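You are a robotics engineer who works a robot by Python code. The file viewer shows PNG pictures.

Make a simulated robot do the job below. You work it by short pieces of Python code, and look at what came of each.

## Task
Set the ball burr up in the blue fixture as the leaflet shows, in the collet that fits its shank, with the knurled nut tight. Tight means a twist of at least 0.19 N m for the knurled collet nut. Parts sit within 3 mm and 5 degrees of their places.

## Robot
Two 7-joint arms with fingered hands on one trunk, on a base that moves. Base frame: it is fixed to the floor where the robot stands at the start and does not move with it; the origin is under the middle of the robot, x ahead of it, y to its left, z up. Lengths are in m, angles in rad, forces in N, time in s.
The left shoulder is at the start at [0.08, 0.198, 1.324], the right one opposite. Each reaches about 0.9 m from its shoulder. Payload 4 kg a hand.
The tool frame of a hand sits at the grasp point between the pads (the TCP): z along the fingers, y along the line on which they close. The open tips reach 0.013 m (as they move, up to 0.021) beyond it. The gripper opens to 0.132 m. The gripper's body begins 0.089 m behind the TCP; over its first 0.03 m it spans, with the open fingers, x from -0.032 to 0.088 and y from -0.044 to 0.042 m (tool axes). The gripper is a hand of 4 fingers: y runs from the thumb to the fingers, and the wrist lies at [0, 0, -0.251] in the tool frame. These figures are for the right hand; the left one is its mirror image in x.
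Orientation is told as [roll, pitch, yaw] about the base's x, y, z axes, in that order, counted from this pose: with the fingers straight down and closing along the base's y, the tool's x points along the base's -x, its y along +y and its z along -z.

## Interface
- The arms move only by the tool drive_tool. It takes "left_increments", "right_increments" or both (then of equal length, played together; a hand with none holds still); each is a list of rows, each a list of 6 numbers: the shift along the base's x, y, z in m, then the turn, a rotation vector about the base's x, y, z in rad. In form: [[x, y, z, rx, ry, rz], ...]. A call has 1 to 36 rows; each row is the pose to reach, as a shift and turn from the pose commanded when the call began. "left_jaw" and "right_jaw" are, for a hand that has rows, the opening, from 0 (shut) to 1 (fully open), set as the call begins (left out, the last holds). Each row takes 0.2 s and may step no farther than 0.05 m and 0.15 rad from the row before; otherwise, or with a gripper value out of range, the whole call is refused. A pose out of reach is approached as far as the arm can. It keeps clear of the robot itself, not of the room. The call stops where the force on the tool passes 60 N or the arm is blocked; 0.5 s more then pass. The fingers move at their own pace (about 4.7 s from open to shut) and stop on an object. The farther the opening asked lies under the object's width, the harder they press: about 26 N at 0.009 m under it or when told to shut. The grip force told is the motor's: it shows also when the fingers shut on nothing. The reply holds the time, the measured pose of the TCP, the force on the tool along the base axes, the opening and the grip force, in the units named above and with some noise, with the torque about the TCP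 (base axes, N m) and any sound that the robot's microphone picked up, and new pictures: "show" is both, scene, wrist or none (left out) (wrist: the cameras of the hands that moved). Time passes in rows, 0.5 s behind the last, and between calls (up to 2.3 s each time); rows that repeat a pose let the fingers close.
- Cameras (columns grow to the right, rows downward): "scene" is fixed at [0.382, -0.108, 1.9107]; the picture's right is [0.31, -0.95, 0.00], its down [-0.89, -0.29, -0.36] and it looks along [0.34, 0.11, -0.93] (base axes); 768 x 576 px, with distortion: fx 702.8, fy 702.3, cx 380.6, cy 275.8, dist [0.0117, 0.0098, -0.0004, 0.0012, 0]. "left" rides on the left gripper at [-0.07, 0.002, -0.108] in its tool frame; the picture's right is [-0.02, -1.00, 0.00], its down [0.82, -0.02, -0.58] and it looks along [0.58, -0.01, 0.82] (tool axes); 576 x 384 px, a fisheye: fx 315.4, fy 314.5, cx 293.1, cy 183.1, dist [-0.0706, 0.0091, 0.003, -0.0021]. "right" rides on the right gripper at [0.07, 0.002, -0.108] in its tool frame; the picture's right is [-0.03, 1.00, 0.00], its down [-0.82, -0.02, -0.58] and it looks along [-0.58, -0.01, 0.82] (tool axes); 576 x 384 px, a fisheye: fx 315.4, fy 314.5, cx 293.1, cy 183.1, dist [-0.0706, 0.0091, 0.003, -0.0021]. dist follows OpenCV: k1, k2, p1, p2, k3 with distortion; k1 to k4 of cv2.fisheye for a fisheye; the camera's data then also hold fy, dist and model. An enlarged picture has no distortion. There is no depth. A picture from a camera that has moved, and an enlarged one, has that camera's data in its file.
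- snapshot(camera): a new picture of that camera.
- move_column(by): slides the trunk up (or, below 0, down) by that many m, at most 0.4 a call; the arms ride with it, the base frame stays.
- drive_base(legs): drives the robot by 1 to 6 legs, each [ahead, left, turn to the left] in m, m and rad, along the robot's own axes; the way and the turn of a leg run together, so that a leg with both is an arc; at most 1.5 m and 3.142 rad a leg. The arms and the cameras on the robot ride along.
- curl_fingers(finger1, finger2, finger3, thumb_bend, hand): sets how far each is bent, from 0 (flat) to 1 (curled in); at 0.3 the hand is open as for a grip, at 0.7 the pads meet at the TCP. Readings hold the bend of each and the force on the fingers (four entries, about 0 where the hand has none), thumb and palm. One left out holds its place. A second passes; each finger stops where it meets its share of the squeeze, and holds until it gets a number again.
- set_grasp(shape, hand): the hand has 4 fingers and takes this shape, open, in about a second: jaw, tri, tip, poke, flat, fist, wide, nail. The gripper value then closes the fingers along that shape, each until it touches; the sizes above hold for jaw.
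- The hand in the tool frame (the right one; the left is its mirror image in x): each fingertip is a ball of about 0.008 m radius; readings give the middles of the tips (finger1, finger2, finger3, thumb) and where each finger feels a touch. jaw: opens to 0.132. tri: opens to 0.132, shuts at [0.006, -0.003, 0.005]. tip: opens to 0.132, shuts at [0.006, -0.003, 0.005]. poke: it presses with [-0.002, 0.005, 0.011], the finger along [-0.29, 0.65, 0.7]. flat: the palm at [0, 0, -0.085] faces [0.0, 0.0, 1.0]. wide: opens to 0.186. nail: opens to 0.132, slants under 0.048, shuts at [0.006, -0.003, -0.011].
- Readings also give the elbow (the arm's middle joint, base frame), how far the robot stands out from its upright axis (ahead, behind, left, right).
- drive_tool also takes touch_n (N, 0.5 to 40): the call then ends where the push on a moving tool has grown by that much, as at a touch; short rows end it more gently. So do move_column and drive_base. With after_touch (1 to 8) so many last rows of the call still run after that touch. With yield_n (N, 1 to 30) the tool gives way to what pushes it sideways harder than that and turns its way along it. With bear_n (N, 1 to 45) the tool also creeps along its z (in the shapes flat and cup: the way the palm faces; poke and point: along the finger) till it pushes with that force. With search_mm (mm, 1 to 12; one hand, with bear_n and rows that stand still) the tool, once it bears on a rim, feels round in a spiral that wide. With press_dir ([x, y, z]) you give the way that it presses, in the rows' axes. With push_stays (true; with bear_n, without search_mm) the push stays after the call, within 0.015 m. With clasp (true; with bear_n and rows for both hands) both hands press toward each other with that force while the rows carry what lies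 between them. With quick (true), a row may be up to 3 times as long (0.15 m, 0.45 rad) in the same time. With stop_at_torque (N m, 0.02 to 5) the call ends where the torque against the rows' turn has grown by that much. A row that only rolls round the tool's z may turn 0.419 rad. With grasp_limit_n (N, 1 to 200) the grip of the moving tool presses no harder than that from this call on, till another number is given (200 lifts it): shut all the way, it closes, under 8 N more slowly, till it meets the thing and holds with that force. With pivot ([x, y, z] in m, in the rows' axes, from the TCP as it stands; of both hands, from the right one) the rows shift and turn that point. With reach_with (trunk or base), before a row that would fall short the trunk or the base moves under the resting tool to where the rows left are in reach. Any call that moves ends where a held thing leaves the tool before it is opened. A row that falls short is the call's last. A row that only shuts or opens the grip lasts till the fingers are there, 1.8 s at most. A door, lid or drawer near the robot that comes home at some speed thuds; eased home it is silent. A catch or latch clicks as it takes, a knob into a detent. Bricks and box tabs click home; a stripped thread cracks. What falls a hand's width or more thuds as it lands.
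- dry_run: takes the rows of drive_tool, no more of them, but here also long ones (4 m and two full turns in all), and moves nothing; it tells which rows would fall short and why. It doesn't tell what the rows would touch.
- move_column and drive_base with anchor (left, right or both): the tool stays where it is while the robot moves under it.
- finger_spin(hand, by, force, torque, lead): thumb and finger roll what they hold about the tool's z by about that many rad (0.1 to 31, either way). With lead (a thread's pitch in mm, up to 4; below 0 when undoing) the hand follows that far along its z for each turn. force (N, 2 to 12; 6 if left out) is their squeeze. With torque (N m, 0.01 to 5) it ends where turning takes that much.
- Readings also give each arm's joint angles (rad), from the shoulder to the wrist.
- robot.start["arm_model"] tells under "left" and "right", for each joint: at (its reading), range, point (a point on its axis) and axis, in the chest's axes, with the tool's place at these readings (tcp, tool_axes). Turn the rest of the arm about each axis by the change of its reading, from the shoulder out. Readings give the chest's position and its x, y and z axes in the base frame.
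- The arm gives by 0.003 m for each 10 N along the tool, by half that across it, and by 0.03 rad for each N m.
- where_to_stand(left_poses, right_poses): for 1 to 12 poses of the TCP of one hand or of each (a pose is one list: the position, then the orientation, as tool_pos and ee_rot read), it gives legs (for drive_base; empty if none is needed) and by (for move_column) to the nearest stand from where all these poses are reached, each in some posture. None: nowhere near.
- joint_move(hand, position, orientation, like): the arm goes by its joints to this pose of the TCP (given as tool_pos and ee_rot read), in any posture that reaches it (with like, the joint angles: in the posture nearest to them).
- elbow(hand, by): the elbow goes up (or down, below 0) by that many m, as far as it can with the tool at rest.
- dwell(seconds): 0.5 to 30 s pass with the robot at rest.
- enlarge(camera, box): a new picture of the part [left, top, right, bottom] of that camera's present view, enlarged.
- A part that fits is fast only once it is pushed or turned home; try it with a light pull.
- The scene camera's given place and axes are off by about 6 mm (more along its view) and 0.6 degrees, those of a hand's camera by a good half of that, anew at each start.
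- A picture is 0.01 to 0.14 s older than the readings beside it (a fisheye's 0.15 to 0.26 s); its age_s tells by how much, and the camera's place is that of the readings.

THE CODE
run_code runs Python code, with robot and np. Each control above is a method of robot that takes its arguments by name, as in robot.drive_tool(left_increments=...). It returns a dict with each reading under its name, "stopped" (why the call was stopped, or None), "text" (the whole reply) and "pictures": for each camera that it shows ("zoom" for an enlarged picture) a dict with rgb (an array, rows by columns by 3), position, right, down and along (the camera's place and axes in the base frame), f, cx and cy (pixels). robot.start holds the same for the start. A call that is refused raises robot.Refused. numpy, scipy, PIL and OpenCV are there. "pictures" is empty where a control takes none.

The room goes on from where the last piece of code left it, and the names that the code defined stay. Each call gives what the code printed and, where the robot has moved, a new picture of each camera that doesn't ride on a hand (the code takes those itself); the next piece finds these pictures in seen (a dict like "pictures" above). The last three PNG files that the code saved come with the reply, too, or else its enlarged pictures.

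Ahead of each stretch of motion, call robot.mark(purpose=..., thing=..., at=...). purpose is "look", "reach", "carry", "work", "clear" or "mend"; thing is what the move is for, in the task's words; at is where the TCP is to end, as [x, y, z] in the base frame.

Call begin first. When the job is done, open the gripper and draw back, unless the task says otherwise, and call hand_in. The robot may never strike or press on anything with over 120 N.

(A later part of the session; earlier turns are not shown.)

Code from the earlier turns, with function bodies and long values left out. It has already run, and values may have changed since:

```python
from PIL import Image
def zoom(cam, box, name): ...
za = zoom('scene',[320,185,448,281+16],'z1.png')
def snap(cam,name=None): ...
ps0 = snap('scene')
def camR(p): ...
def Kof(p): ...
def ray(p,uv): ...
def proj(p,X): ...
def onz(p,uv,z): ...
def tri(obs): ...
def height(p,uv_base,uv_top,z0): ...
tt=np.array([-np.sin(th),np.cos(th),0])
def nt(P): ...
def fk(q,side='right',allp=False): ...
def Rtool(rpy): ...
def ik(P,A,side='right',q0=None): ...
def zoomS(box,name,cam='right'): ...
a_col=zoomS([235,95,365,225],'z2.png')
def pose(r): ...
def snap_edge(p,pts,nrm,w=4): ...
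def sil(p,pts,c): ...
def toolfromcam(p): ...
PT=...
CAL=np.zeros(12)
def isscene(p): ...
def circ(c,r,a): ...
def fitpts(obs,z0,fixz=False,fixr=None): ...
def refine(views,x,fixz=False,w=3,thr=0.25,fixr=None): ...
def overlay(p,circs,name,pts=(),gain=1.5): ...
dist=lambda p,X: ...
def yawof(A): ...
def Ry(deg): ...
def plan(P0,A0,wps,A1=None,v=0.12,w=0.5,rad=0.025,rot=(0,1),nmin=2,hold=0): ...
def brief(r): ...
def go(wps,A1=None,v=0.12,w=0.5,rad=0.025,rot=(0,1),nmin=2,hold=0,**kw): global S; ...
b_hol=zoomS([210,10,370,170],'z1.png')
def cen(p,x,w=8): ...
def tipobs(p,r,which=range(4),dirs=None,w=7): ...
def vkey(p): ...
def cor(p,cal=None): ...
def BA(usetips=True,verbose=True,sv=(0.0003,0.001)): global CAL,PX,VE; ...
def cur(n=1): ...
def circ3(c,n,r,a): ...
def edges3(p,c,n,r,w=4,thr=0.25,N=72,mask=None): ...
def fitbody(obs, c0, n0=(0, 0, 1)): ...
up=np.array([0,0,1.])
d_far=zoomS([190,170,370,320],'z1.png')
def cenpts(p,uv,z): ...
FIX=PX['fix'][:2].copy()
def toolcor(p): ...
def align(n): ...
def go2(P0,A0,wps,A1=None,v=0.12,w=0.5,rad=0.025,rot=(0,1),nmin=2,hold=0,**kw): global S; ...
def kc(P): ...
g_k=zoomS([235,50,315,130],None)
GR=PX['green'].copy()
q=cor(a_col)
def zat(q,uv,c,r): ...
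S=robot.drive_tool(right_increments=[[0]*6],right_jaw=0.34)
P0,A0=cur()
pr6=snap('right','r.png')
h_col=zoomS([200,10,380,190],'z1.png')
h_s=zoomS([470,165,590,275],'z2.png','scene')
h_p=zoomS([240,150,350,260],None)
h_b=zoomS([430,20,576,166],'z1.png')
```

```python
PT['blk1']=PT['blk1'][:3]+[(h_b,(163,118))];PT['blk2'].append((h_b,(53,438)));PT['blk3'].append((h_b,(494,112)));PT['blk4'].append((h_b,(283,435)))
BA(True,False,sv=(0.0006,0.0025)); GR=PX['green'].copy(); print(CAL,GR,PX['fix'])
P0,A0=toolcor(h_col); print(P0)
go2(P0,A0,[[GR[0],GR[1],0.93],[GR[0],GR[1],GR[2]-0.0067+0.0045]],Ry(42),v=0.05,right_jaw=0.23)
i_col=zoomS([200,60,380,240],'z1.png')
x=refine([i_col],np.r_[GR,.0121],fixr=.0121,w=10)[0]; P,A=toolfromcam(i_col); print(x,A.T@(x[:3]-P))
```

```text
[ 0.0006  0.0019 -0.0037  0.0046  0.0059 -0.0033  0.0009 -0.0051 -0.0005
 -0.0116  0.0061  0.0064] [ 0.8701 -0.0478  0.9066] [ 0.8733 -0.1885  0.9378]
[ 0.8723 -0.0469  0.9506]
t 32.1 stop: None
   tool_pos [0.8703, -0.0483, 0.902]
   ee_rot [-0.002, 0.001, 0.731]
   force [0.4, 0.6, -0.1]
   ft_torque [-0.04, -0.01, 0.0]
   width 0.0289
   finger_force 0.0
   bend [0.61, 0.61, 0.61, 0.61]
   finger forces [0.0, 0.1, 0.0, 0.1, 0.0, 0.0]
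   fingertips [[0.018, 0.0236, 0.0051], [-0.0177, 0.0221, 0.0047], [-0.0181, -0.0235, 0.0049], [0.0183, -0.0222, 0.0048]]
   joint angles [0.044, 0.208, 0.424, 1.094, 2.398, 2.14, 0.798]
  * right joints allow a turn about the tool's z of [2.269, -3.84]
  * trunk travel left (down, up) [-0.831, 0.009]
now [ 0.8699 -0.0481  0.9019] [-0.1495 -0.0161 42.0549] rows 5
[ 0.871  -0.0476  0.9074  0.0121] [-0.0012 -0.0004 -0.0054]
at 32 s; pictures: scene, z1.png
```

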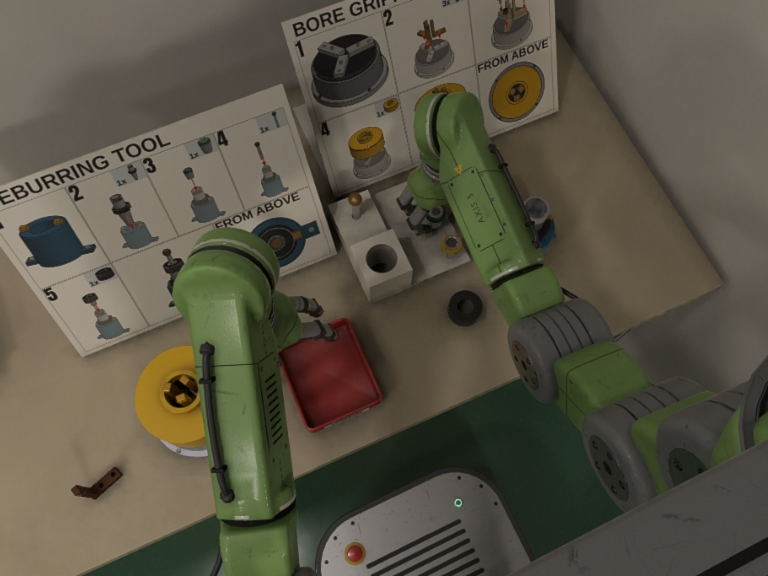

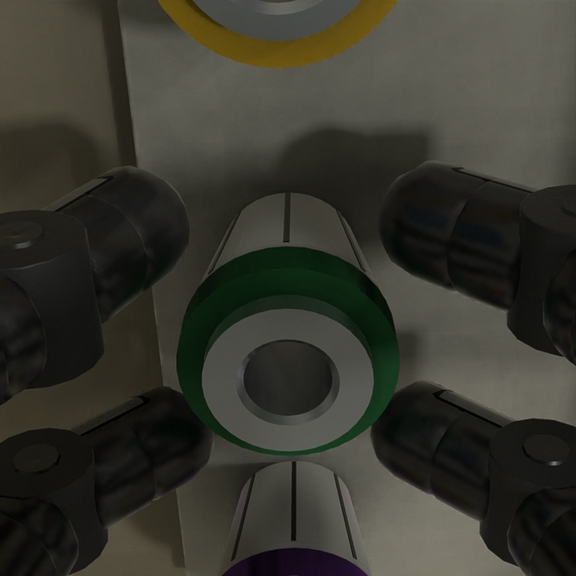

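```python
d=np.r_[A@np.array([-0.001,-0.0003,-0.0028]),0,0,0]
S=robot.drive_tool(right_increments=[(d*0.6).tolist()]+[d.tolist()]*6,right_jaw=0.0,grasp_limit_n=10); brief(S)
j_col=zoomS([200,60,380,240],'z1.png'); S7=S
P,A=toolfromcam(j_col)
x=refine([j_col],np.r_[GR,.0121],fixr=.0121,w=12)[0]; print(P,x,A.T@(x[:3]-P))
```

```text
t 33.6 stop: None
   tool_pos [0.8712, -0.0472, 0.9047]
   ee_rot [-0.002, 0.001, 0.731]
   force [0.3, -0.6, -0.3]
   mean force [0.11, 0.15, -0.13]
   ft_torque [0.0, 0.0, -0.02]
   width 0.0084
   finger_force 6.7
   bend [0.69, 0.7, 0.7, 0.68]
   finger forces [6.6, 6.8, 5.7, 0.0, 6.8, 0.1]
   fingertips [[0.0181, 0.0108, 0.0038], [-0.018, 0.0087, 0.0034], [-0.0181, -0.0089, 0.0039], [0.0186, -0.0105, 0.0038]]
   touch [[0.0134, 0.0087, 0.0042], [-0.0141, 0.0055, 0.0046], [-0.0131, -0.0066, 0.0038], [0.0149, -0.0073, 0.0041]]
   joint angles [0.045, 0.208, 0.429, 1.094, 2.395, 2.147, 0.791]
  * right joints allow a turn about the tool's z of [2.269, -3.84]
  * trunk travel left (down, up) [-0.831, 0.009]
[ 0.8709 -0.0486  0.9045] [ 0.8713 -0.0491  0.9089  0.0121] [ 0.0001 -0.0006 -0.0044]
at 34 s; pictures: scene, z1.png
```

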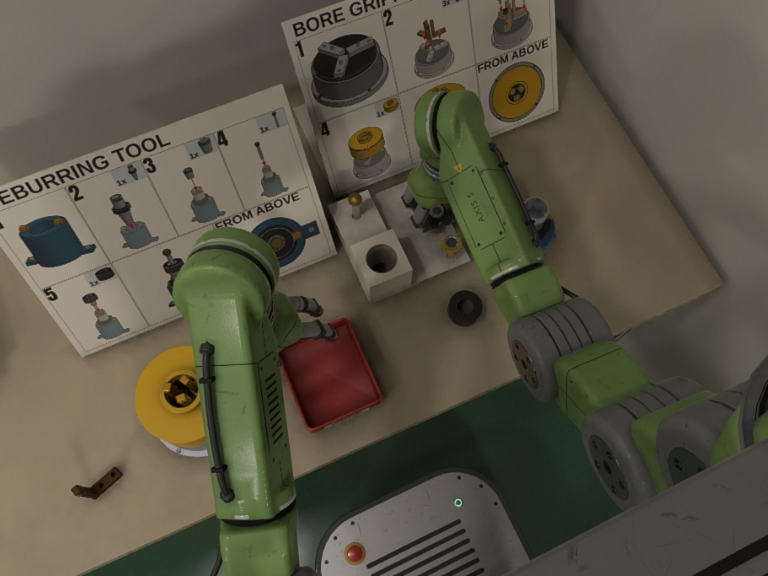

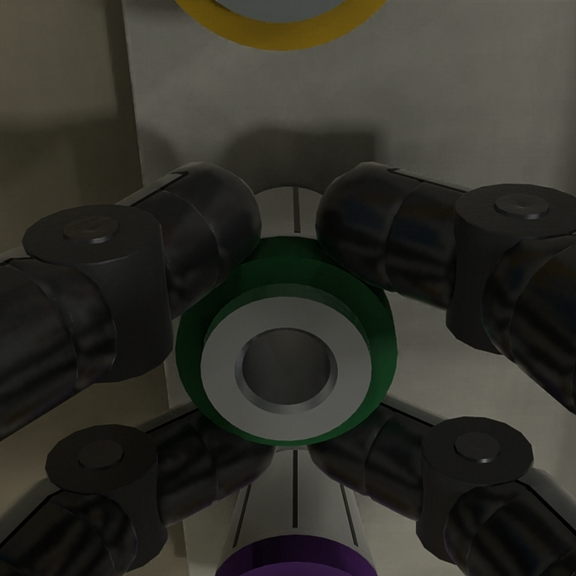

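```python
FIX=PX['fix'][:2].copy()
robot.mark(purpose='carry',thing='green collet',at=[*FIX,1.012])
P0,A0=cur()
go([[P0[0],P0[1],1.0],[*(P0[:2]+0.35*(FIX-P0[:2])),1.06],[*FIX,1.052]],Ry(42),v=0.10,rad=0.035)
S8=S
k_col=zoomS([200,20,390,210],'z1.png')
k_s=zoomS([470,155,590,265],'z2.png','scene')
```

```text
t 36.7 stop: None
   tool_pos [0.8731, -0.1869, 1.0526]
   ee_rot [-0.002, 0.001, 0.731]
   force [0.0, -0.5, -1.4]
   ft_torque [0.02, 0.02, 0.01]
   width 0.0071
   finger_force 9.6
   bend [0.7, 0.7, 0.7, 0.68]
   finger forces [10.1, 10.8, 9.9, 0.0, 11.9, 0.1]
   fingertips [[0.0179, 0.0109, 0.0041], [-0.0185, 0.0079, 0.004], [-0.0184, -0.0077, 0.0042], [0.0184, -0.0088, 0.0042]]
   touch [[0.0143, 0.0065, 0.0041], [-0.0138, 0.0044, 0.0037], [-0.0144, -0.0061, 0.0037], [0.0158, -0.0071, 0.0044]]
   joint angles [0.321, -0.297, 1.271, 1.073, 1.897, 2.805, 0.016]
  * right joints allow a turn about the tool's z of [2.967, -3.316]
  * trunk travel left (down, up) [-0.831, 0.009]
now [ 0.8729 -0.1877  1.0527] [-0.0447 -0.1512 41.9567] rows 13
at 37 s; pictures: scene, z1.png, z2.png
```

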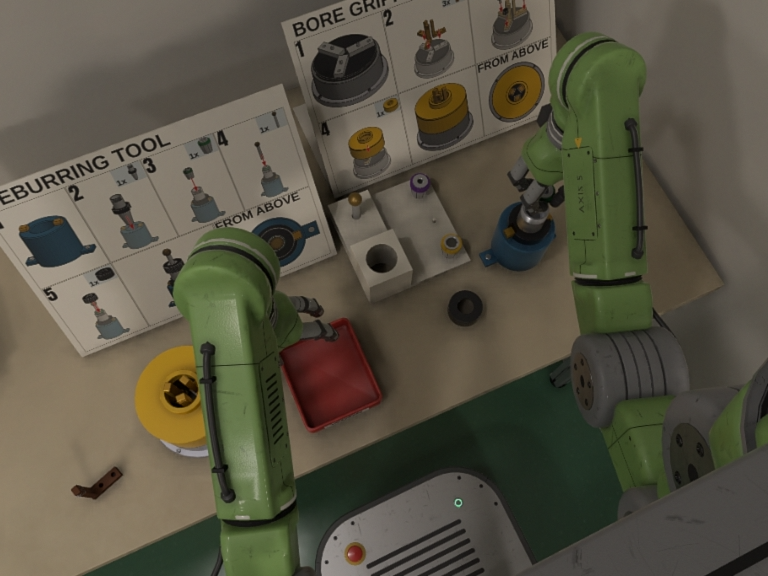

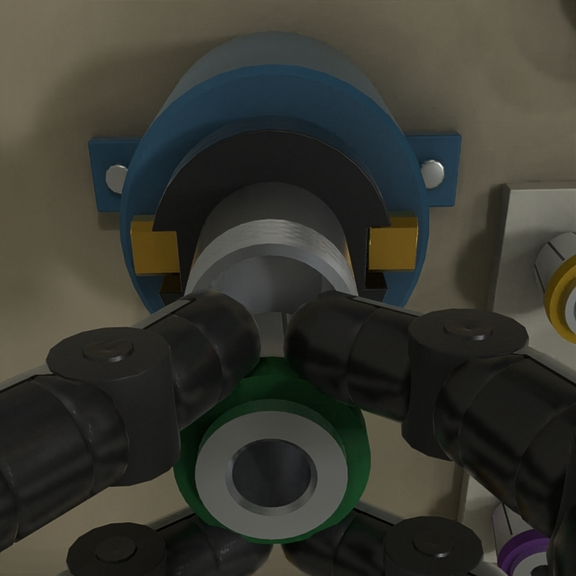

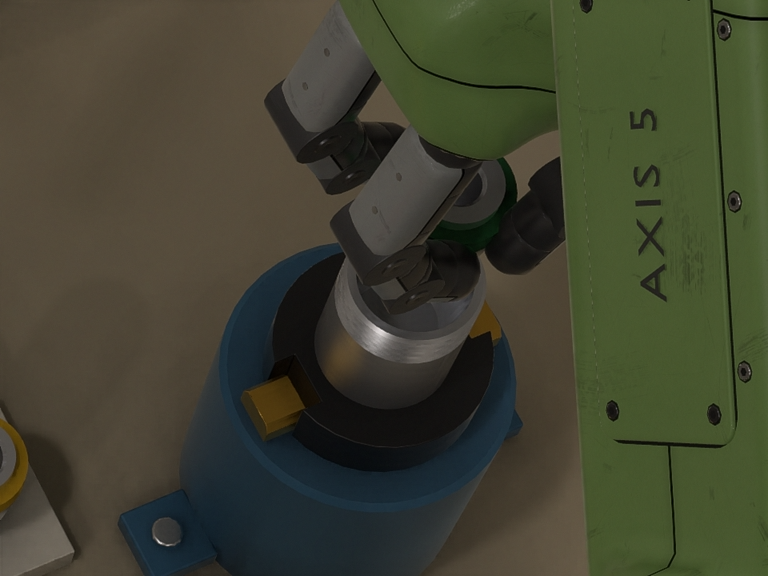

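```python
P,A=toolfromcam(k_col)
x=fitpts([(k_col,[(195,474),(348,474),(271,412),(271,534)])],1.056,fixr=.0121)[0]
x=refine([k_col],x,fixr=.0121)[0]; print('collet',x,A.T@(x[:3]-P))
print('ring',fitpts([(k_col,[(173,456),(370,456),(271,545),(200,517),(345,515)])],x[2]-.0035,fixz=True))
print('bottom near edge',onz(cor(k_col),(272,312),x[2]-.04)-x[:3], 'before', onz(cor(i_col),(288,193),0.9074-.04)-[0.871,-0.0476,0.9074])
print('rim',fitpts([(k_col,[(271,256),(225,267),(204,287),(320,268),(338,288)])],1.0,fixz=True,fixr=.0163))
print('flange',fitpts([(k_col,[(271,131),(200,153),(156,228),(345,154),(389,226)])],0.9555,fixz=True,fixr=.0318))
print('fix',refine([k_col],np.r_[FIX,0.937,.0426],fixz=True,w=5))
print('scene rim',fitpts([(h_s,[(411,172),(452,188),(474,228),(464,258),(441,276)])],1.0,fixz=True,fixr=.0163))
print('scene flange',fitpts([(k_s,[(273,340),(300,277),(388,444),(450,422),(492,352),(320,425)])],0.9555,fixz=True,fixr=.0318))
```

```text
collet [ 0.8732 -0.188   1.0577  0.0121] [-0.     -0.0004 -0.005 ]
ring (array([ 0.8732, -0.1879,  1.0542,  0.0159]), np.float64(0.06033937502166603))
bottom near edge [-0.0086 -0.0075 -0.04  ] before [-0.0089 -0.008  -0.04  ]
rim (array([ 0.8728, -0.1888,  1.    ,  0.0163]), np.float64(0.08944571673808258))
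flange (array([ 0.8736, -0.1883,  0.9555,  0.0318]), np.float64(0.12622313433312965))
fix (array([ 0.8728, -0.1886,  0.937 ,  0.043 ]), np.float64(0.09), [63])
scene rim (array([ 0.8734, -0.1885,  1.    ,  0.0163]), np.float64(0.08009835413134644))
scene flange (array([ 0.8747, -0.1882,  0.9555,  0.0318]), np.float64(0.26431712440369914))
at 37 s; pictures: none, as the robot has not moved
```

```python
rows=[[-0.0002*min(1,i/3),-0.0005*min(1,i/3),-z,0,0,0] for i,z in enumerate([.005,.01,.015,.02,.025,.03,.034,.037,.039,.041,.043,.045,.047,.049],1)]
S=robot.drive_tool(right_increments=rows,touch_n=3); brief(S); print(cur()[0],yawof(cur()[1]))
l_col=zoomS([200,40,390,230],'z1.png')
l_s=zoomS([470,155,590,265],'z2.png','scene')
```

```text
t 39.3 stop: stopped in row 11 (right hand): the force on the tool changed by as much as was asked; the commanded pose now lies on the row's line, as far along as the tool got
   tool_pos [0.8729, -0.1881, 1.0149]
   ee_rot [-0.002, 0.001, 0.731]
   force [0.2, -0.5, -0.1]
   ft_torque [0.02, -0.04, 0.01]
   width 0.0074
   finger_force 9.9
   bend [0.7, 0.7, 0.7, 0.68]
   finger forces [10.2, 12.3, 9.3, 0.0, 12.8, 0.0]
   fingertips [[0.0179, 0.0109, 0.0041], [-0.0185, 0.0079, 0.004], [-0.0176, -0.0092, 0.0041], [0.0184, -0.0088, 0.0042]]
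   touch [[0.0142, 0.0068, 0.0038], [-0.0135, 0.0051, 0.005], [-0.0145, -0.0062, 0.0034], [0.0155, -0.0076, 0.0039]]
   joint angles [0.321, -0.297, 1.171, 1.098, 2.086, 2.588, 0.204]
  * right joints allow a turn about the tool's z of [2.967, -3.491]
  * trunk travel left (down, up) [-0.832, 0.008]
  * stopped in row 11 (right hand) the force on the tool changed by as much as was asked; the commanded pose now lies on the row's line, as far along as the tool got
[ 0.8734 -0.1884  1.0153] [-0.1731 -0.0426 42.0097]
at 39 s; pictures: scene, z1.png, z2.png
```

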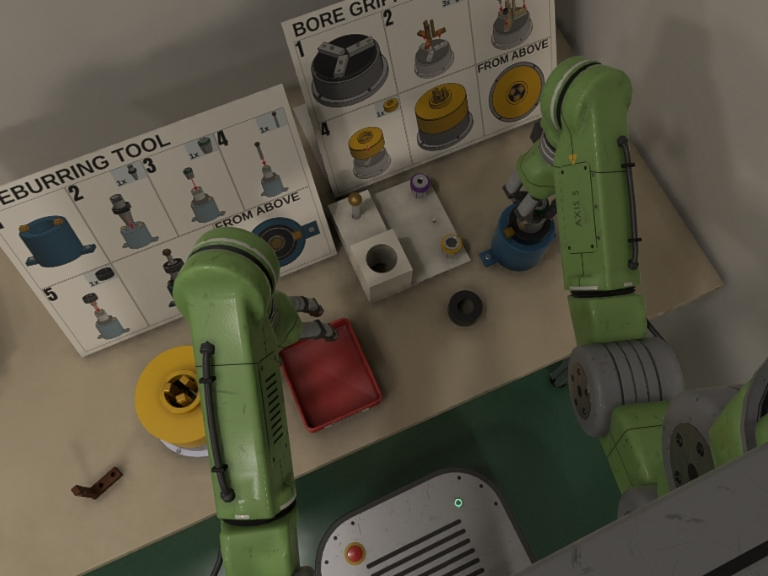

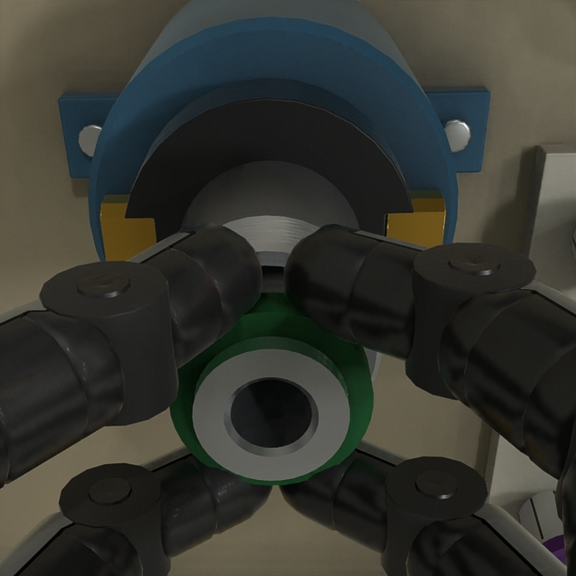

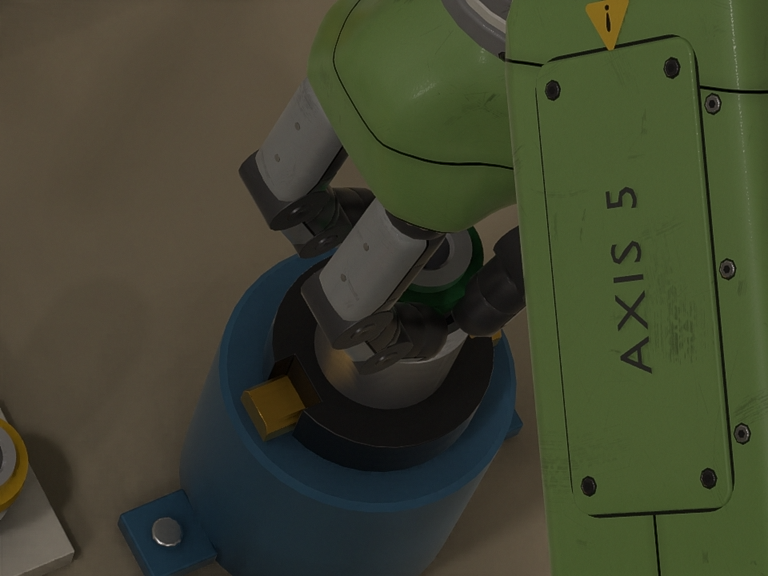

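```python
P,A=toolfromcam(l_col)
x=fitpts([(l_col,[(193,412),(350,412),(271,349),(271,475)])],1.02,fixr=.0121)[0]
x=refine([l_col],x,fixr=.0121)[0]; print('collet',x,A.T@(x[:3]-P))
print('ring',fitpts([(l_col,[(170,395),(373,395),(271,485),(200,458),(345,458)])],x[2]-.0035,fixz=True))
print('flange',refine([l_col],np.r_[FIX,0.9555,.0318],fixz=True,w=5))
print('fix',refine([l_col],np.r_[FIX,0.937,.043],fixz=True,w=5))
print('rim near',onz(cor(l_col),(272,267),1.0)-np.r_[FIX,1.0])
for z in (0.975,0.97,0.965,0.96): print(z,fitpts([(b_hol,[(290,459),(226,405),(245,441),(335,441)])],z,fixz=True)[0]-np.r_[PX['hol'],0],fitpts([(za,[(372,291),(328,322),(345,299),(400,300),(415,322)])],z,fixz=True)[0]-np.r_[PX['hol'],0])
m_k=zoomS([260,95,330,165],None)
Image.fromarray(np.clip(m_k['rgb']*1.8,0,255).astype(np.uint8)).save('z1.png')
m_l=zoomS([245,150,300,205],'z2.png','scene')
```

```text
collet [ 0.8739 -0.1885  1.0199  0.0121] [-0.0003 -0.0004 -0.0047]
ring (array([ 0.8736, -0.1885,  1.0164,  0.0159]), np.float64(0.04548702850855346))
flange (array([ 0.8743, -0.1892,  0.9555,  0.0317]), np.float64(0.277), [59])
fix (array([ 0.8736, -0.1892,  0.937 ,  0.043 ]), np.float64(0.083), [60])
rim near [-0.0117 -0.0105  0.    ]
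0.975 [-0.0004 -0.0021 -0.0244  0.0122] [-0.0018 -0.0008 -0.0244  0.0126]
0.97 [-0.0002 -0.0001 -0.0294  0.0126] [ 0.0002 -0.0002 -0.0294  0.0127]
0.965 [ 0.      0.002  -0.0344  0.0129] [ 0.0021  0.0004 -0.0344  0.0128]
0.96 [ 0.0002  0.004  -0.0394  0.0133] [ 0.0041  0.001  -0.0394  0.0128]
at 39 s; pictures: z1.png, z2.png
```

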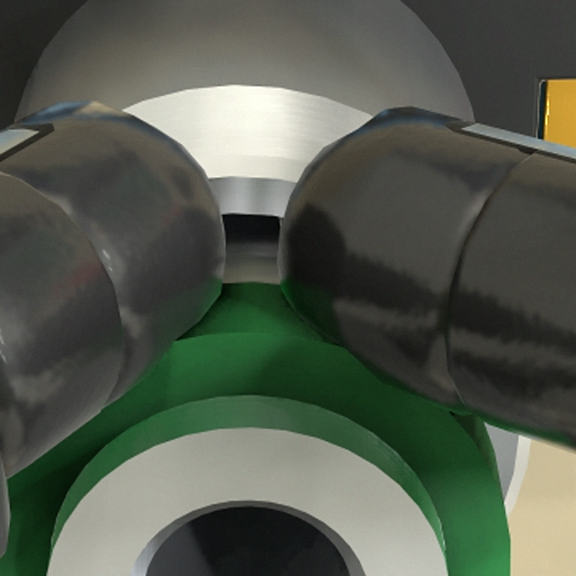

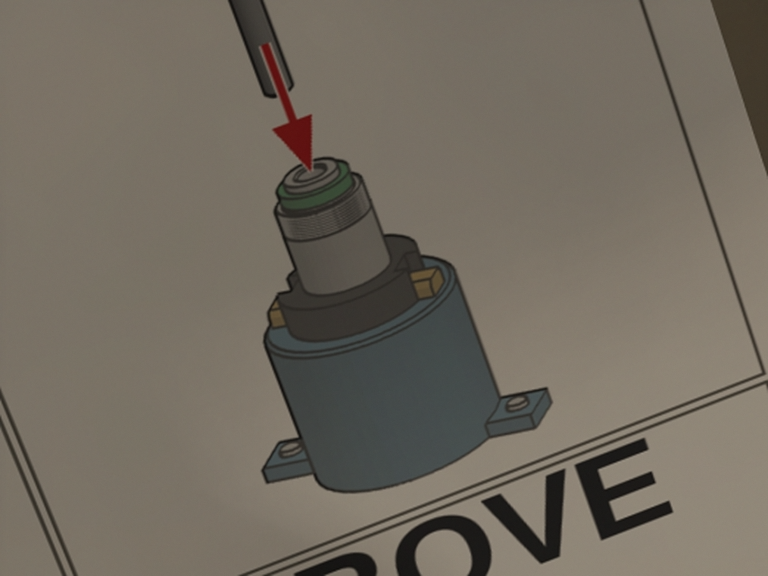

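```python
robot.mark(purpose='clear',thing='green collet',at=[*FIX,1.015])
S=robot.drive_tool(right_increments=[[0]*6],right_jaw=0.26); brief(S)
n_col=zoomS([200,40,390,230],'z1.png')
n_s=zoomS([470,155,590,265],'z2.png','scene')
```

```text
t 40.9 stop: None
   tool_pos [0.8728, -0.1883, 1.015]
   ee_rot [-0.002, 0.001, 0.731]
   force [-0.1, -0.4, 0.2]
   mean force [0.12, -0.08, 0.41]
   ft_torque [0.05, 0.04, -0.03]
   width 0.0336
   finger_force 0.0
   bend [0.6, 0.59, 0.59, 0.6]
   finger forces [0.0, 0.0, 0.0, 0.0, 0.1, 0.0]
   fingertips [[0.018, 0.0254, 0.0048], [-0.0181, 0.0245, 0.005], [-0.0176, -0.025, 0.0049], [0.0185, -0.0262, 0.0064]]
   joint angles [0.321, -0.297, 1.169, 1.098, 2.086, 2.588, 0.204]
  * right joints allow a turn about the tool's z of [2.967, -3.491]
  * trunk travel left (down, up) [-0.832, 0.008]
at 41 s; pictures: scene, z1.png, z2.png
```

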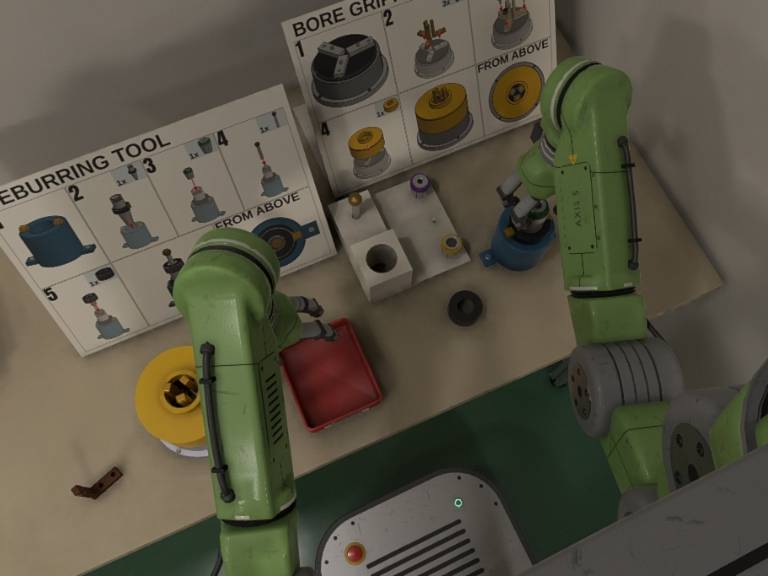

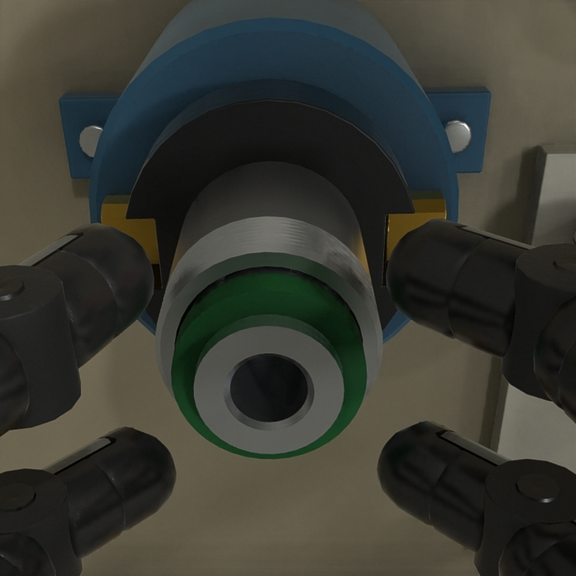

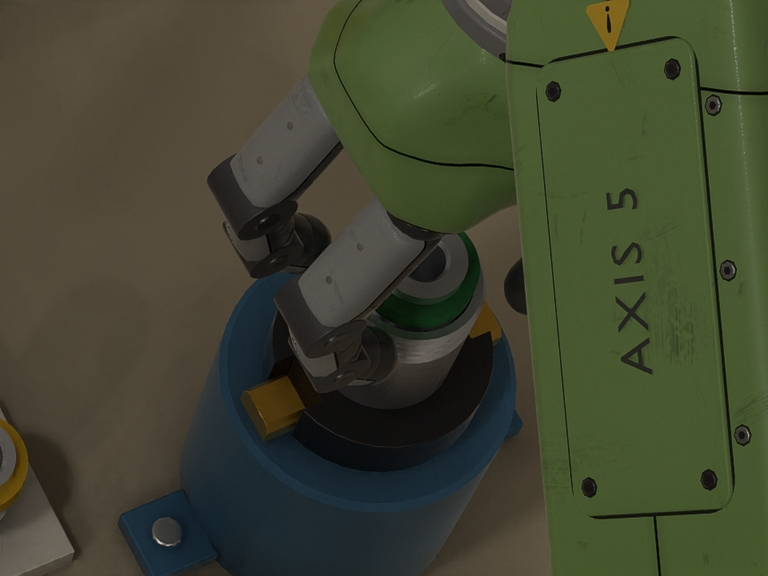

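```python
x=fitpts([(n_col,[(194,388),(344,388),(269,326),(269,449)])],1.012,fixr=.0121)[0]
x=refine([n_col],x,fixr=.0121)[0]; print('collet',x)
xs=fitpts([(n_s,[(468,262),(457,288),(425,300),(400,294),(458,237)]),(n_col,edges3(n_col,x[:3],up,.0121))],x[2]);print(xs)
for z in (1.010,1.012,1.014,1.016): print(z,fitpts([(n_s,[(468,262),(457,288),(425,300),(400,294),(458,237)])],z,fixz=True,fixr=.0121)[0],fitpts([(n_col,edges3(n_col,x[:3],up,.0121))],z,fixz=True)[0])
print('rim',fitpts([(n_col,[(270,267),(215,284),(185,315),(325,284),(355,315)])],1.0,fixz=True,fixr=.0163))
print('rim',fitpts([(n_col,[(270,267),(215,284),(185,315),(325,284),(355,315)])],1.0,fixr=.0163))
q=cor(n_col)
print('ring',zat(q,(270,272),x,.016),zat(q,(270,289),x,.016),'nose',zat(q,(270,314),x,.0121),zat(q,(270,326),x,.0121))
m_k=zoomS([240,90,340,200],None)
Image.fromarray(np.clip(m_k['rgb']*1.8,0,255).astype(np.uint8)).save('z1.png')
m_s=zoomS([510,190,560,240],'z2.png','scene')
```

```text
collet [ 0.8741 -0.189   1.0124  0.0121]
(array([ 0.8751, -0.1882,  1.0102,  0.0123]), np.float64(0.025140772322709143))
1.01 [ 0.8742 -0.1887  1.01    0.0121] [ 0.8752 -0.1881  1.01    0.0124]
1.012 [ 0.8732 -0.1885  1.012   0.0121] [ 0.8743 -0.1889  1.012   0.0121]
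1.014 [ 0.8721 -0.1883  1.014   0.0121] [ 0.8733 -0.1897  1.014   0.0119]
1.016 [ 0.871  -0.1881  1.016   0.0121] [ 0.8724 -0.1904  1.016   0.0117]
rim (array([ 0.8741, -0.1888,  1.    ,  0.0163]), np.float64(0.011725170558786469))
rim (array([ 0.8743, -0.1886,  0.9994,  0.0163]), np.float64(0.03409779220701556))
ring 1.0013289595025026 1.0077614304931817 nose 1.0085060990745836 1.0125766379493004
at 41 s; pictures: z1.png, z2.png
```

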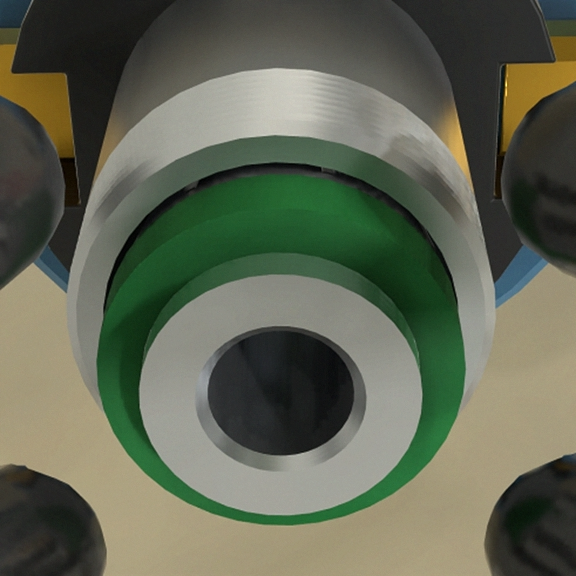

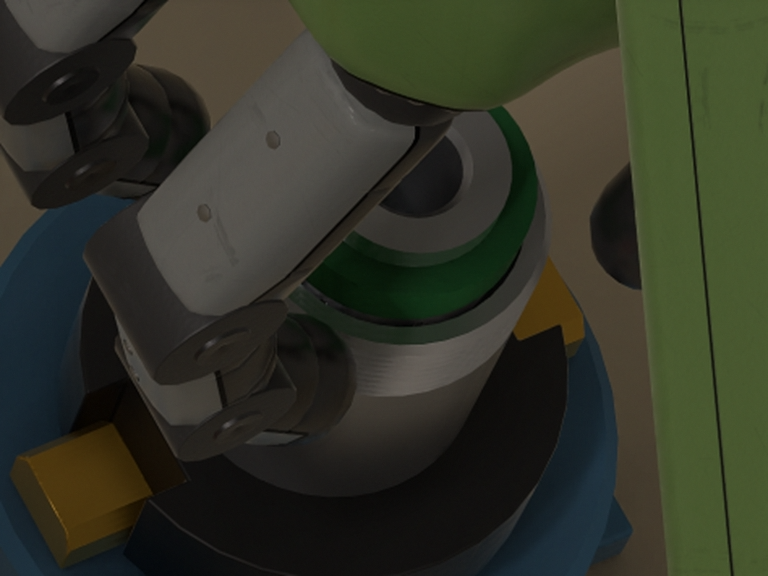

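```python
COL=x[:3].copy(); BALL=PX['ball'].copy(); print(BALL)
robot.mark(purpose='reach',thing='ball burr',at=(BALL+[0,0,0.005]).tolist())
P0,A0=cur()
go([[P0[0],P0[1],1.045],[0.868,-0.155,1.05]],v=0.08)
S=robot.set_grasp(shape='tri',hand='right'); brief(S)
pr9=snap('right','r.png')
```

```text
[0.8311 0.072  0.9493]
t 42.2 stop: None
   tool_pos [0.8674, -0.1537, 1.0506]
   ee_rot [-0.004, 0.003, 0.731]
   force [0.5, -0.1, 0.0]
   ft_torque [-0.02, 0.0, 0.03]
   width 0.0335
   finger_force 0.1
   bend [0.6, 0.59, 0.59, 0.6]
   finger forces [0.0, 0.1, 0.1, 0.0, 0.0, 0.0]
   fingertips [[0.018, 0.0254, 0.0048], [-0.0181, 0.0245, 0.005], [-0.0176, -0.025, 0.0049], [0.0199, -0.0248, 0.0067]]
   joint angles [0.241, -0.271, 1.286, 1.002, 1.979, 2.71, 0.18]
  * right joints allow a turn about the tool's z of [2.967, -3.316]
  * trunk travel left (down, up) [-0.832, 0.008]
now [ 0.8682 -0.1557  1.0504] [-0.1666 -0.1182 41.9893] rows 4
t 43.1 stop: None
   tool_pos [0.8674, -0.1539, 1.051]
   ee_rot [-0.002, 0.001, 0.731]
   force [0.9, 0.3, -0.3]
   ft_torque [0.01, 0.04, 0.0]
   width 0.1249
   finger_force 0.1
   bend [0.3, 0.31, 0.31, 0.32]
   finger forces [0.0, 0.0, 0.1, 0.1, 0.0, 0.0]
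   fingertips [[0.0187, 0.0728, 0.0064], [-0.0182, 0.0733, 0.0055], [-0.018, -0.0735, 0.0057], [0.0182, -0.0726, 0.0057]]
   joint angles [0.243, -0.269, 1.286, 1.002, 1.981, 2.71, 0.18]
  * trunk travel left (down, up) [-0.832, 0.008]
at 43 s; pictures: scene, r.png
```

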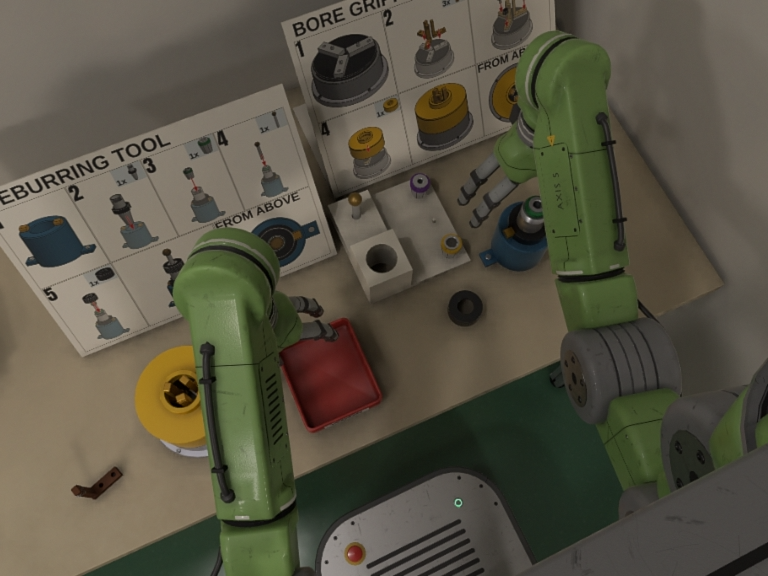

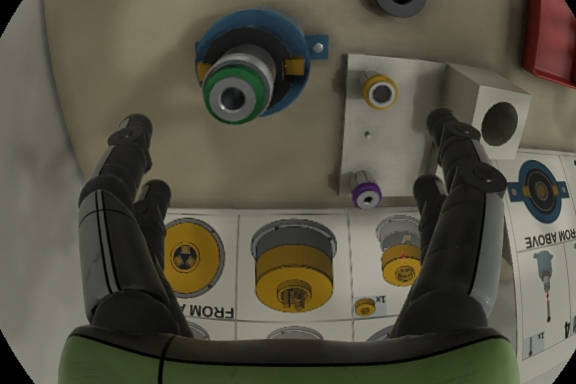

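```python
o_col=zoomS([170,20,310,160],'z1.png')
x=refine([o_col],np.r_[COL,.0121],fixr=.0121,w=10)[0]; print('collet',x)
qs=cor(ps0)
for b,tp in [((337,255),(283,85)),((335,196),(281,22))]:
    B=onz(qs,b,0.86); d=ray(qs,tp); o=qs['position']; s=(B-o)@tt/(d@tt); print('leaflet',nt(B),nt(o+s*d))
print('corner',nt(tri([(cor(za),(143,354)),(cor(d_far),(305,296))])[0]),'ball',nt(BALL))
for yw in (42,80):
    A=Ry(yw); print(yw,nt(BALL+np.array([[-.041,.075,-.03],[-.041,-.075,-.03],[-.033,.04,.0],[-.04,.045,-.09]])@A.T))
P0,A0=cur()
print(robot.dry_run(right_increments=plan(P0,A0,[[*BALL[:2],1.03],[*BALL[:2],0.95],[*BALL[:2],1.05],[*FIX,1.125]],Ry(80),rot=(0,.3)))['text'])
```

```text
collet [ 0.874  -0.1897  1.0137  0.0121]
leaflet [[ 0.6287 -0.4503  0.86  ]] [[ 0.7718 -0.4503  1.1329]]
leaflet [[ 0.7275 -0.4886  0.86  ]] [[ 0.8835 -0.4886  1.1133]]
corner [[ 0.6276 -0.4498  0.8744]] ball [[ 0.6666 -0.5015  0.9493]]
42 [[ 0.7075 -0.4264  0.9793]
 [ 0.7078 -0.5764  0.9793]
 [ 0.6996 -0.4614  0.9493]
 [ 0.7066 -0.4564  1.0393]]
80 [[ 0.6526 -0.4171  0.9793]
 [ 0.7452 -0.5352  0.9793]
 [ 0.6679 -0.4496  0.9493]
 [ 0.6703 -0.4414  1.0393]]
right hand would fall short: row 26, 27 (row 26: joint 3, 6 at its end (1 is at the shoulder); short by 0.01 m and 0.0 rad; no clear posture reaches the last pose from here; it does with the base 0.0 m ahead and 0.1 to the left; it does with the tool turned by [-0.052, -0.262, 0.0] rad about the base axes; with reach_with the robot looks for a place from which the rows are in reach)
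right fingertips at the last pose, as now bent (base frame): [[0.797, -0.192, 1.118], [0.804, -0.156, 1.118], [0.947, -0.182, 1.118], [0.942, -0.217, 1.119]]
at 43 s; pictures: scene, z1.png
```

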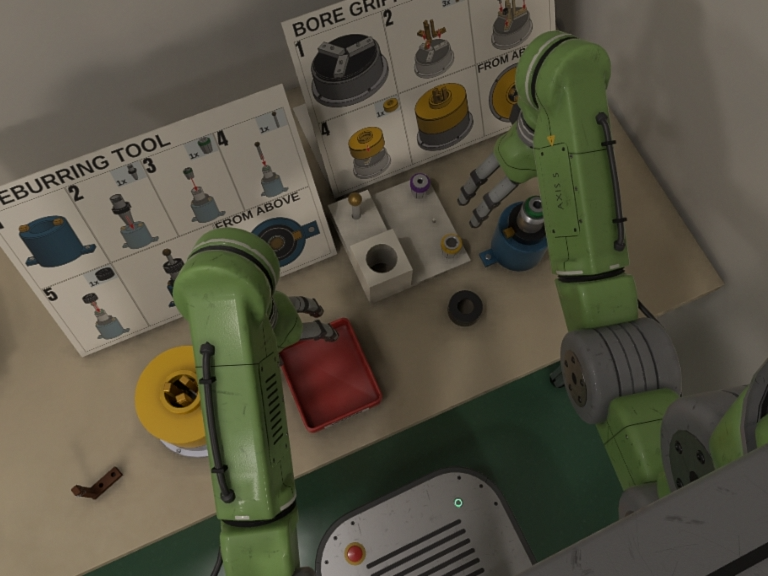

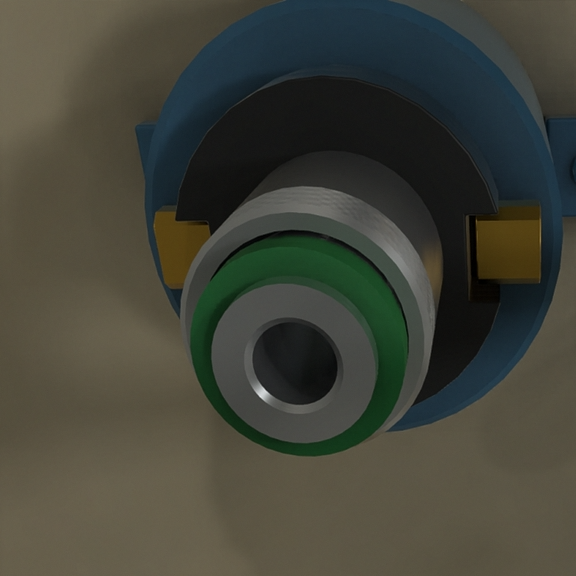

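```python
A1=Ry(110); T=BALL-A1@np.array([0.006,-0.003,0.0])
go([[T[0]+0.004,T[1]-0.03,1.03],[T[0],T[1],0.992]],A1,nmin=16,rot=(0,0.85),rad=0.04,right_jaw=0.33)
S10=S
pr10=snap('right','r.png')
p_b=zoomS([200,40,390,230],'z1.png')
```

```text
t 47.2 stop: None
   tool_pos [0.8256, 0.0783, 0.9903]
   ee_rot [0.003, 0.004, 1.92]
   force [0.6, 0.4, 0.1]
   ft_torque [0.0, 0.0, -0.01]
   width 0.0438
   finger_force 0.0
   bend [0.57, 0.57, 0.57, 0.57]
   finger forces [0.0, 0.0, 0.1, 0.0, 0.0, 0.0]
   fingertips [[0.0177, 0.0293, 0.0052], [-0.0176, 0.0296, 0.0044], [-0.0176, -0.0302, 0.0049], [0.018, -0.0298, 0.0048]]
   joint angles [-0.194, 0.367, 0.735, 0.658, 2.361, 2.199, -0.19]
  * right joints allow a turn about the tool's z of [3.316, -2.967]
  * trunk travel left (down, up) [-0.832, 0.008]
now [0.8249 0.0769 0.992 ] [  0.1315   0.2053 110.1391] rows 16
at 47 s; pictures: scene, r.png, z1.png
```

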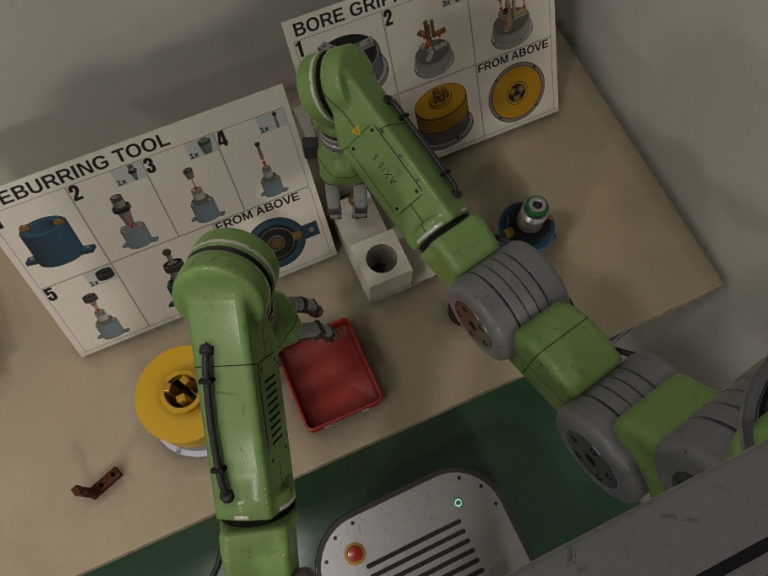

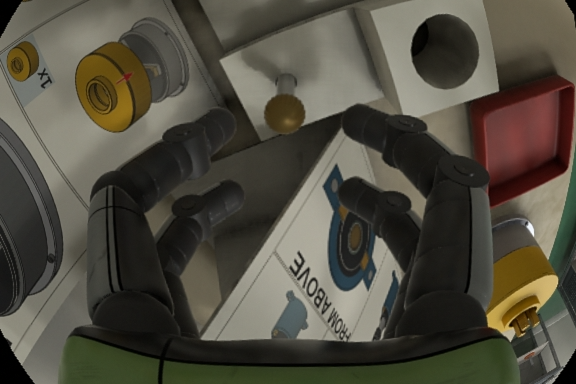

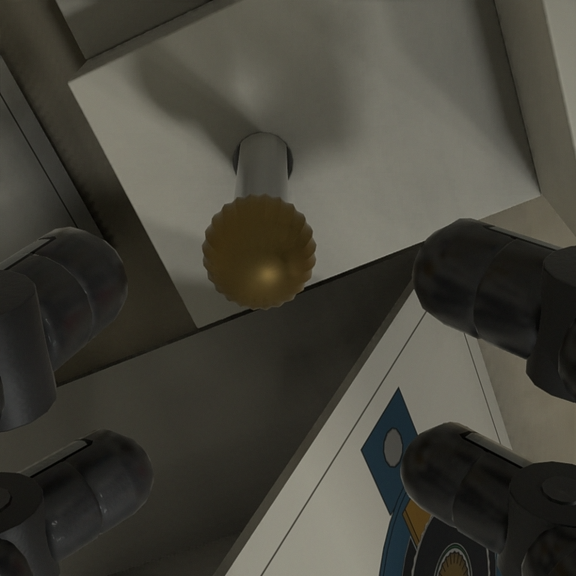

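```python
p_k=zoomS([350,0,510,130],'z1.png')
PT['ball'].append((p_b,(259.5,252)));PT['bhole'].append((p_b,(263,160)));PT['bblk1'].append((p_b,(69,82)));PT['bblk2'].append((p_b,(196,328)))
BA(True,True,sv=(0.0006,0.0025))
p_s=zoomS([490,175,580,265],'z2.png','scene')
print(toolcor(p_b)[0],yawof(toolcor(p_b)[1]))
print('ball r',56.5*dist(p_b,PX['ball'])/p_b['f'])
```

```text
cal [ 0.0004  0.0017 -0.0037  0.0035  0.0067 -0.0033  0.0022 -0.0047  0.0019
 -0.0111  0.0055  0.0067] r 0.008282159019571075 
sd [0.0004 0.0004 0.0006 0.0022 0.0025 0.0019 0.0035 0.003  0.0026 0.0029
 0.0033 0.0022 0.0002] rms 0.574334433032701
[[-0.      0.0001 -0.     -0.0004  0.0006 -0.0002]
 [ 0.0005 -0.0008 -0.0006  0.0005  0.001  -0.0005]
 [-0.0003 -0.0014  0.0004  0.0032  0.0005  0.0006]
 [ 0.0001  0.0012 -0.0013 -0.0001 -0.0003  0.0022]
 [-0.0004  0.0001  0.0005 -0.001   0.0003 -0.0004]
 [-0.0004  0.0001  0.0002 -0.0001 -0.0028 -0.0012]]
nut [ 0.7415 -0.1355  0.8815] [0.0006 0.0005 0.0012] [0.1 0.2 0.3]
green [ 0.8697 -0.0483  0.9075] [0.0007 0.0006 0.0014] [0.2 0.2 0.3 0.2]
yellow [ 0.8264 -0.0866  0.9074] [0.0006 0.0005 0.0013] [0.1 0.3 0.4 0.3]
purple [ 0.9132 -0.0096  0.9071] [0.0006 0.0006 0.0011] [0.2 0.2 0.1 0.  0.1]
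ball [0.8306 0.071  0.9504] [0.0005 0.0007 0.0011] [0.2 0.2 0.1 0.3]
screw [ 0.8382 -0.1482  0.8666] [0.001  0.0006 0.0025] [0.3 0.3]
plate [ 0.8228 -0.1229  0.8674] [0.0007 0.0006 0.0014] [0.6 0.3 0.3]
blk1 [ 0.753  -0.0436  0.9368] [0.0005 0.0005 0.0011] [0.2 0.5 0.3 0.5]
blk2 [0.8072 0.0039 0.9374] [0.0005 0.0006 0.001 ] [0.2 0.3 0.2 0.1 0.1]
blk0 [ 0.7529 -0.0446  0.8585] [0.0006 0.0006 0.0012] [0.3 0.1 0.2 0.3]
bblk1 [0.8794 0.0677 0.8934] [0.0007 0.0008 0.0014] [0.1 0.1 0.2]
bblk2 [0.8334 0.1201 0.8934] [0.0006 0.0009 0.0013] [0.3 0.3 0.2 0.5]
bhole [0.8307 0.0707 0.8931] [0.0006 0.0007 0.0012] [0.3 0.3 0.2 0.2 0.5]
foot [ 0.822  -0.1489  0.8586] [0.0007 0.0006 0.0014] [0.3 0.1 0.2]
hol [0.7562 0.0053 1.    ] [0.0005 0.0007 0.0011] [0.1 0.2 0.1]
flange [0.7562 0.0051 0.9554] [0.0005 0.0006 0.0011] [0.1 0.1 0. ]
blk3 [0.7072 0.0079 0.9374] [0.0005 0.0006 0.0011] [0.2 0.2 0.1 0.3]
blk4 [0.761  0.0557 0.9376] [0.0005 0.0007 0.0011] [0.1 0.1 0.3]
fix [ 0.873  -0.1885  0.9383] [0.0006 0.0005 0.0012] [0.1 0.1 0.2]
[0.8251 0.0775 0.9917] [  0.1291   0.1486 110.1657]
ball r 0.010911854114894171
at 47 s; pictures: z1.png, z2.png
```

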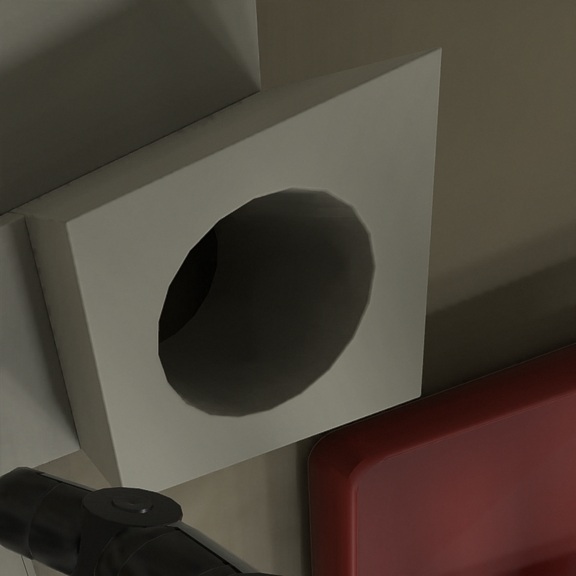

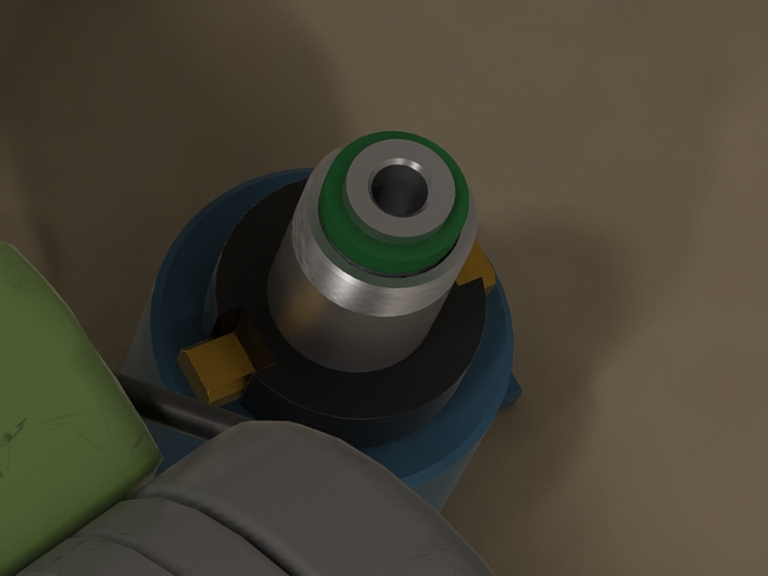

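```python
BALL=PX['ball'].copy(); T=BALL-A1@np.array([-0.018,0,-0.011]); print(T)
robot.mark(purpose='reach',thing='ball burr',at=T.tolist())
P0,A0=toolcor(p_b)
go2(P0,A0,[[T[0],T[1],0.974],T],A1,v=0.04,rad=0.012,right_jaw=0.26,touch_n=5)
q_b=zoomS([200,70,390,260],'z1.png')
q_s=zoomS([320,160,420,260],'z2.png','scene')
```

```text
[0.8368 0.0541 0.9394]
t 50.2 stop: None
   tool_pos [0.8374, 0.0534, 0.9384]
   ee_rot [0.004, 0.004, 1.918]
   force [-0.1, -0.7, 0.9]
   ft_torque [0.03, 0.0, -0.01]
   width 0.0329
   finger_force 0.1
   bend [0.59, 0.59, 0.59, 0.6]
   finger forces [0.0, 0.0, 0.0, 0.1, 0.1, 0.0]
   fingertips [[0.0179, 0.0246, 0.0059], [-0.0175, 0.0247, 0.0051], [-0.018, -0.0262, 0.0048], [0.0177, -0.025, 0.0062]]
   joint angles [-0.147, 0.332, 0.641, 0.695, 2.447, 2.054, -0.152]
  * right joints allow a turn about the tool's z of [3.142, -2.967]
  * trunk travel left (down, up) [-0.832, 0.008]
now [0.837  0.0531 0.9386] [  0.163    0.2311 110.0811] rows 9
at 50 s; pictures: scene, z1.png, z2.png
```

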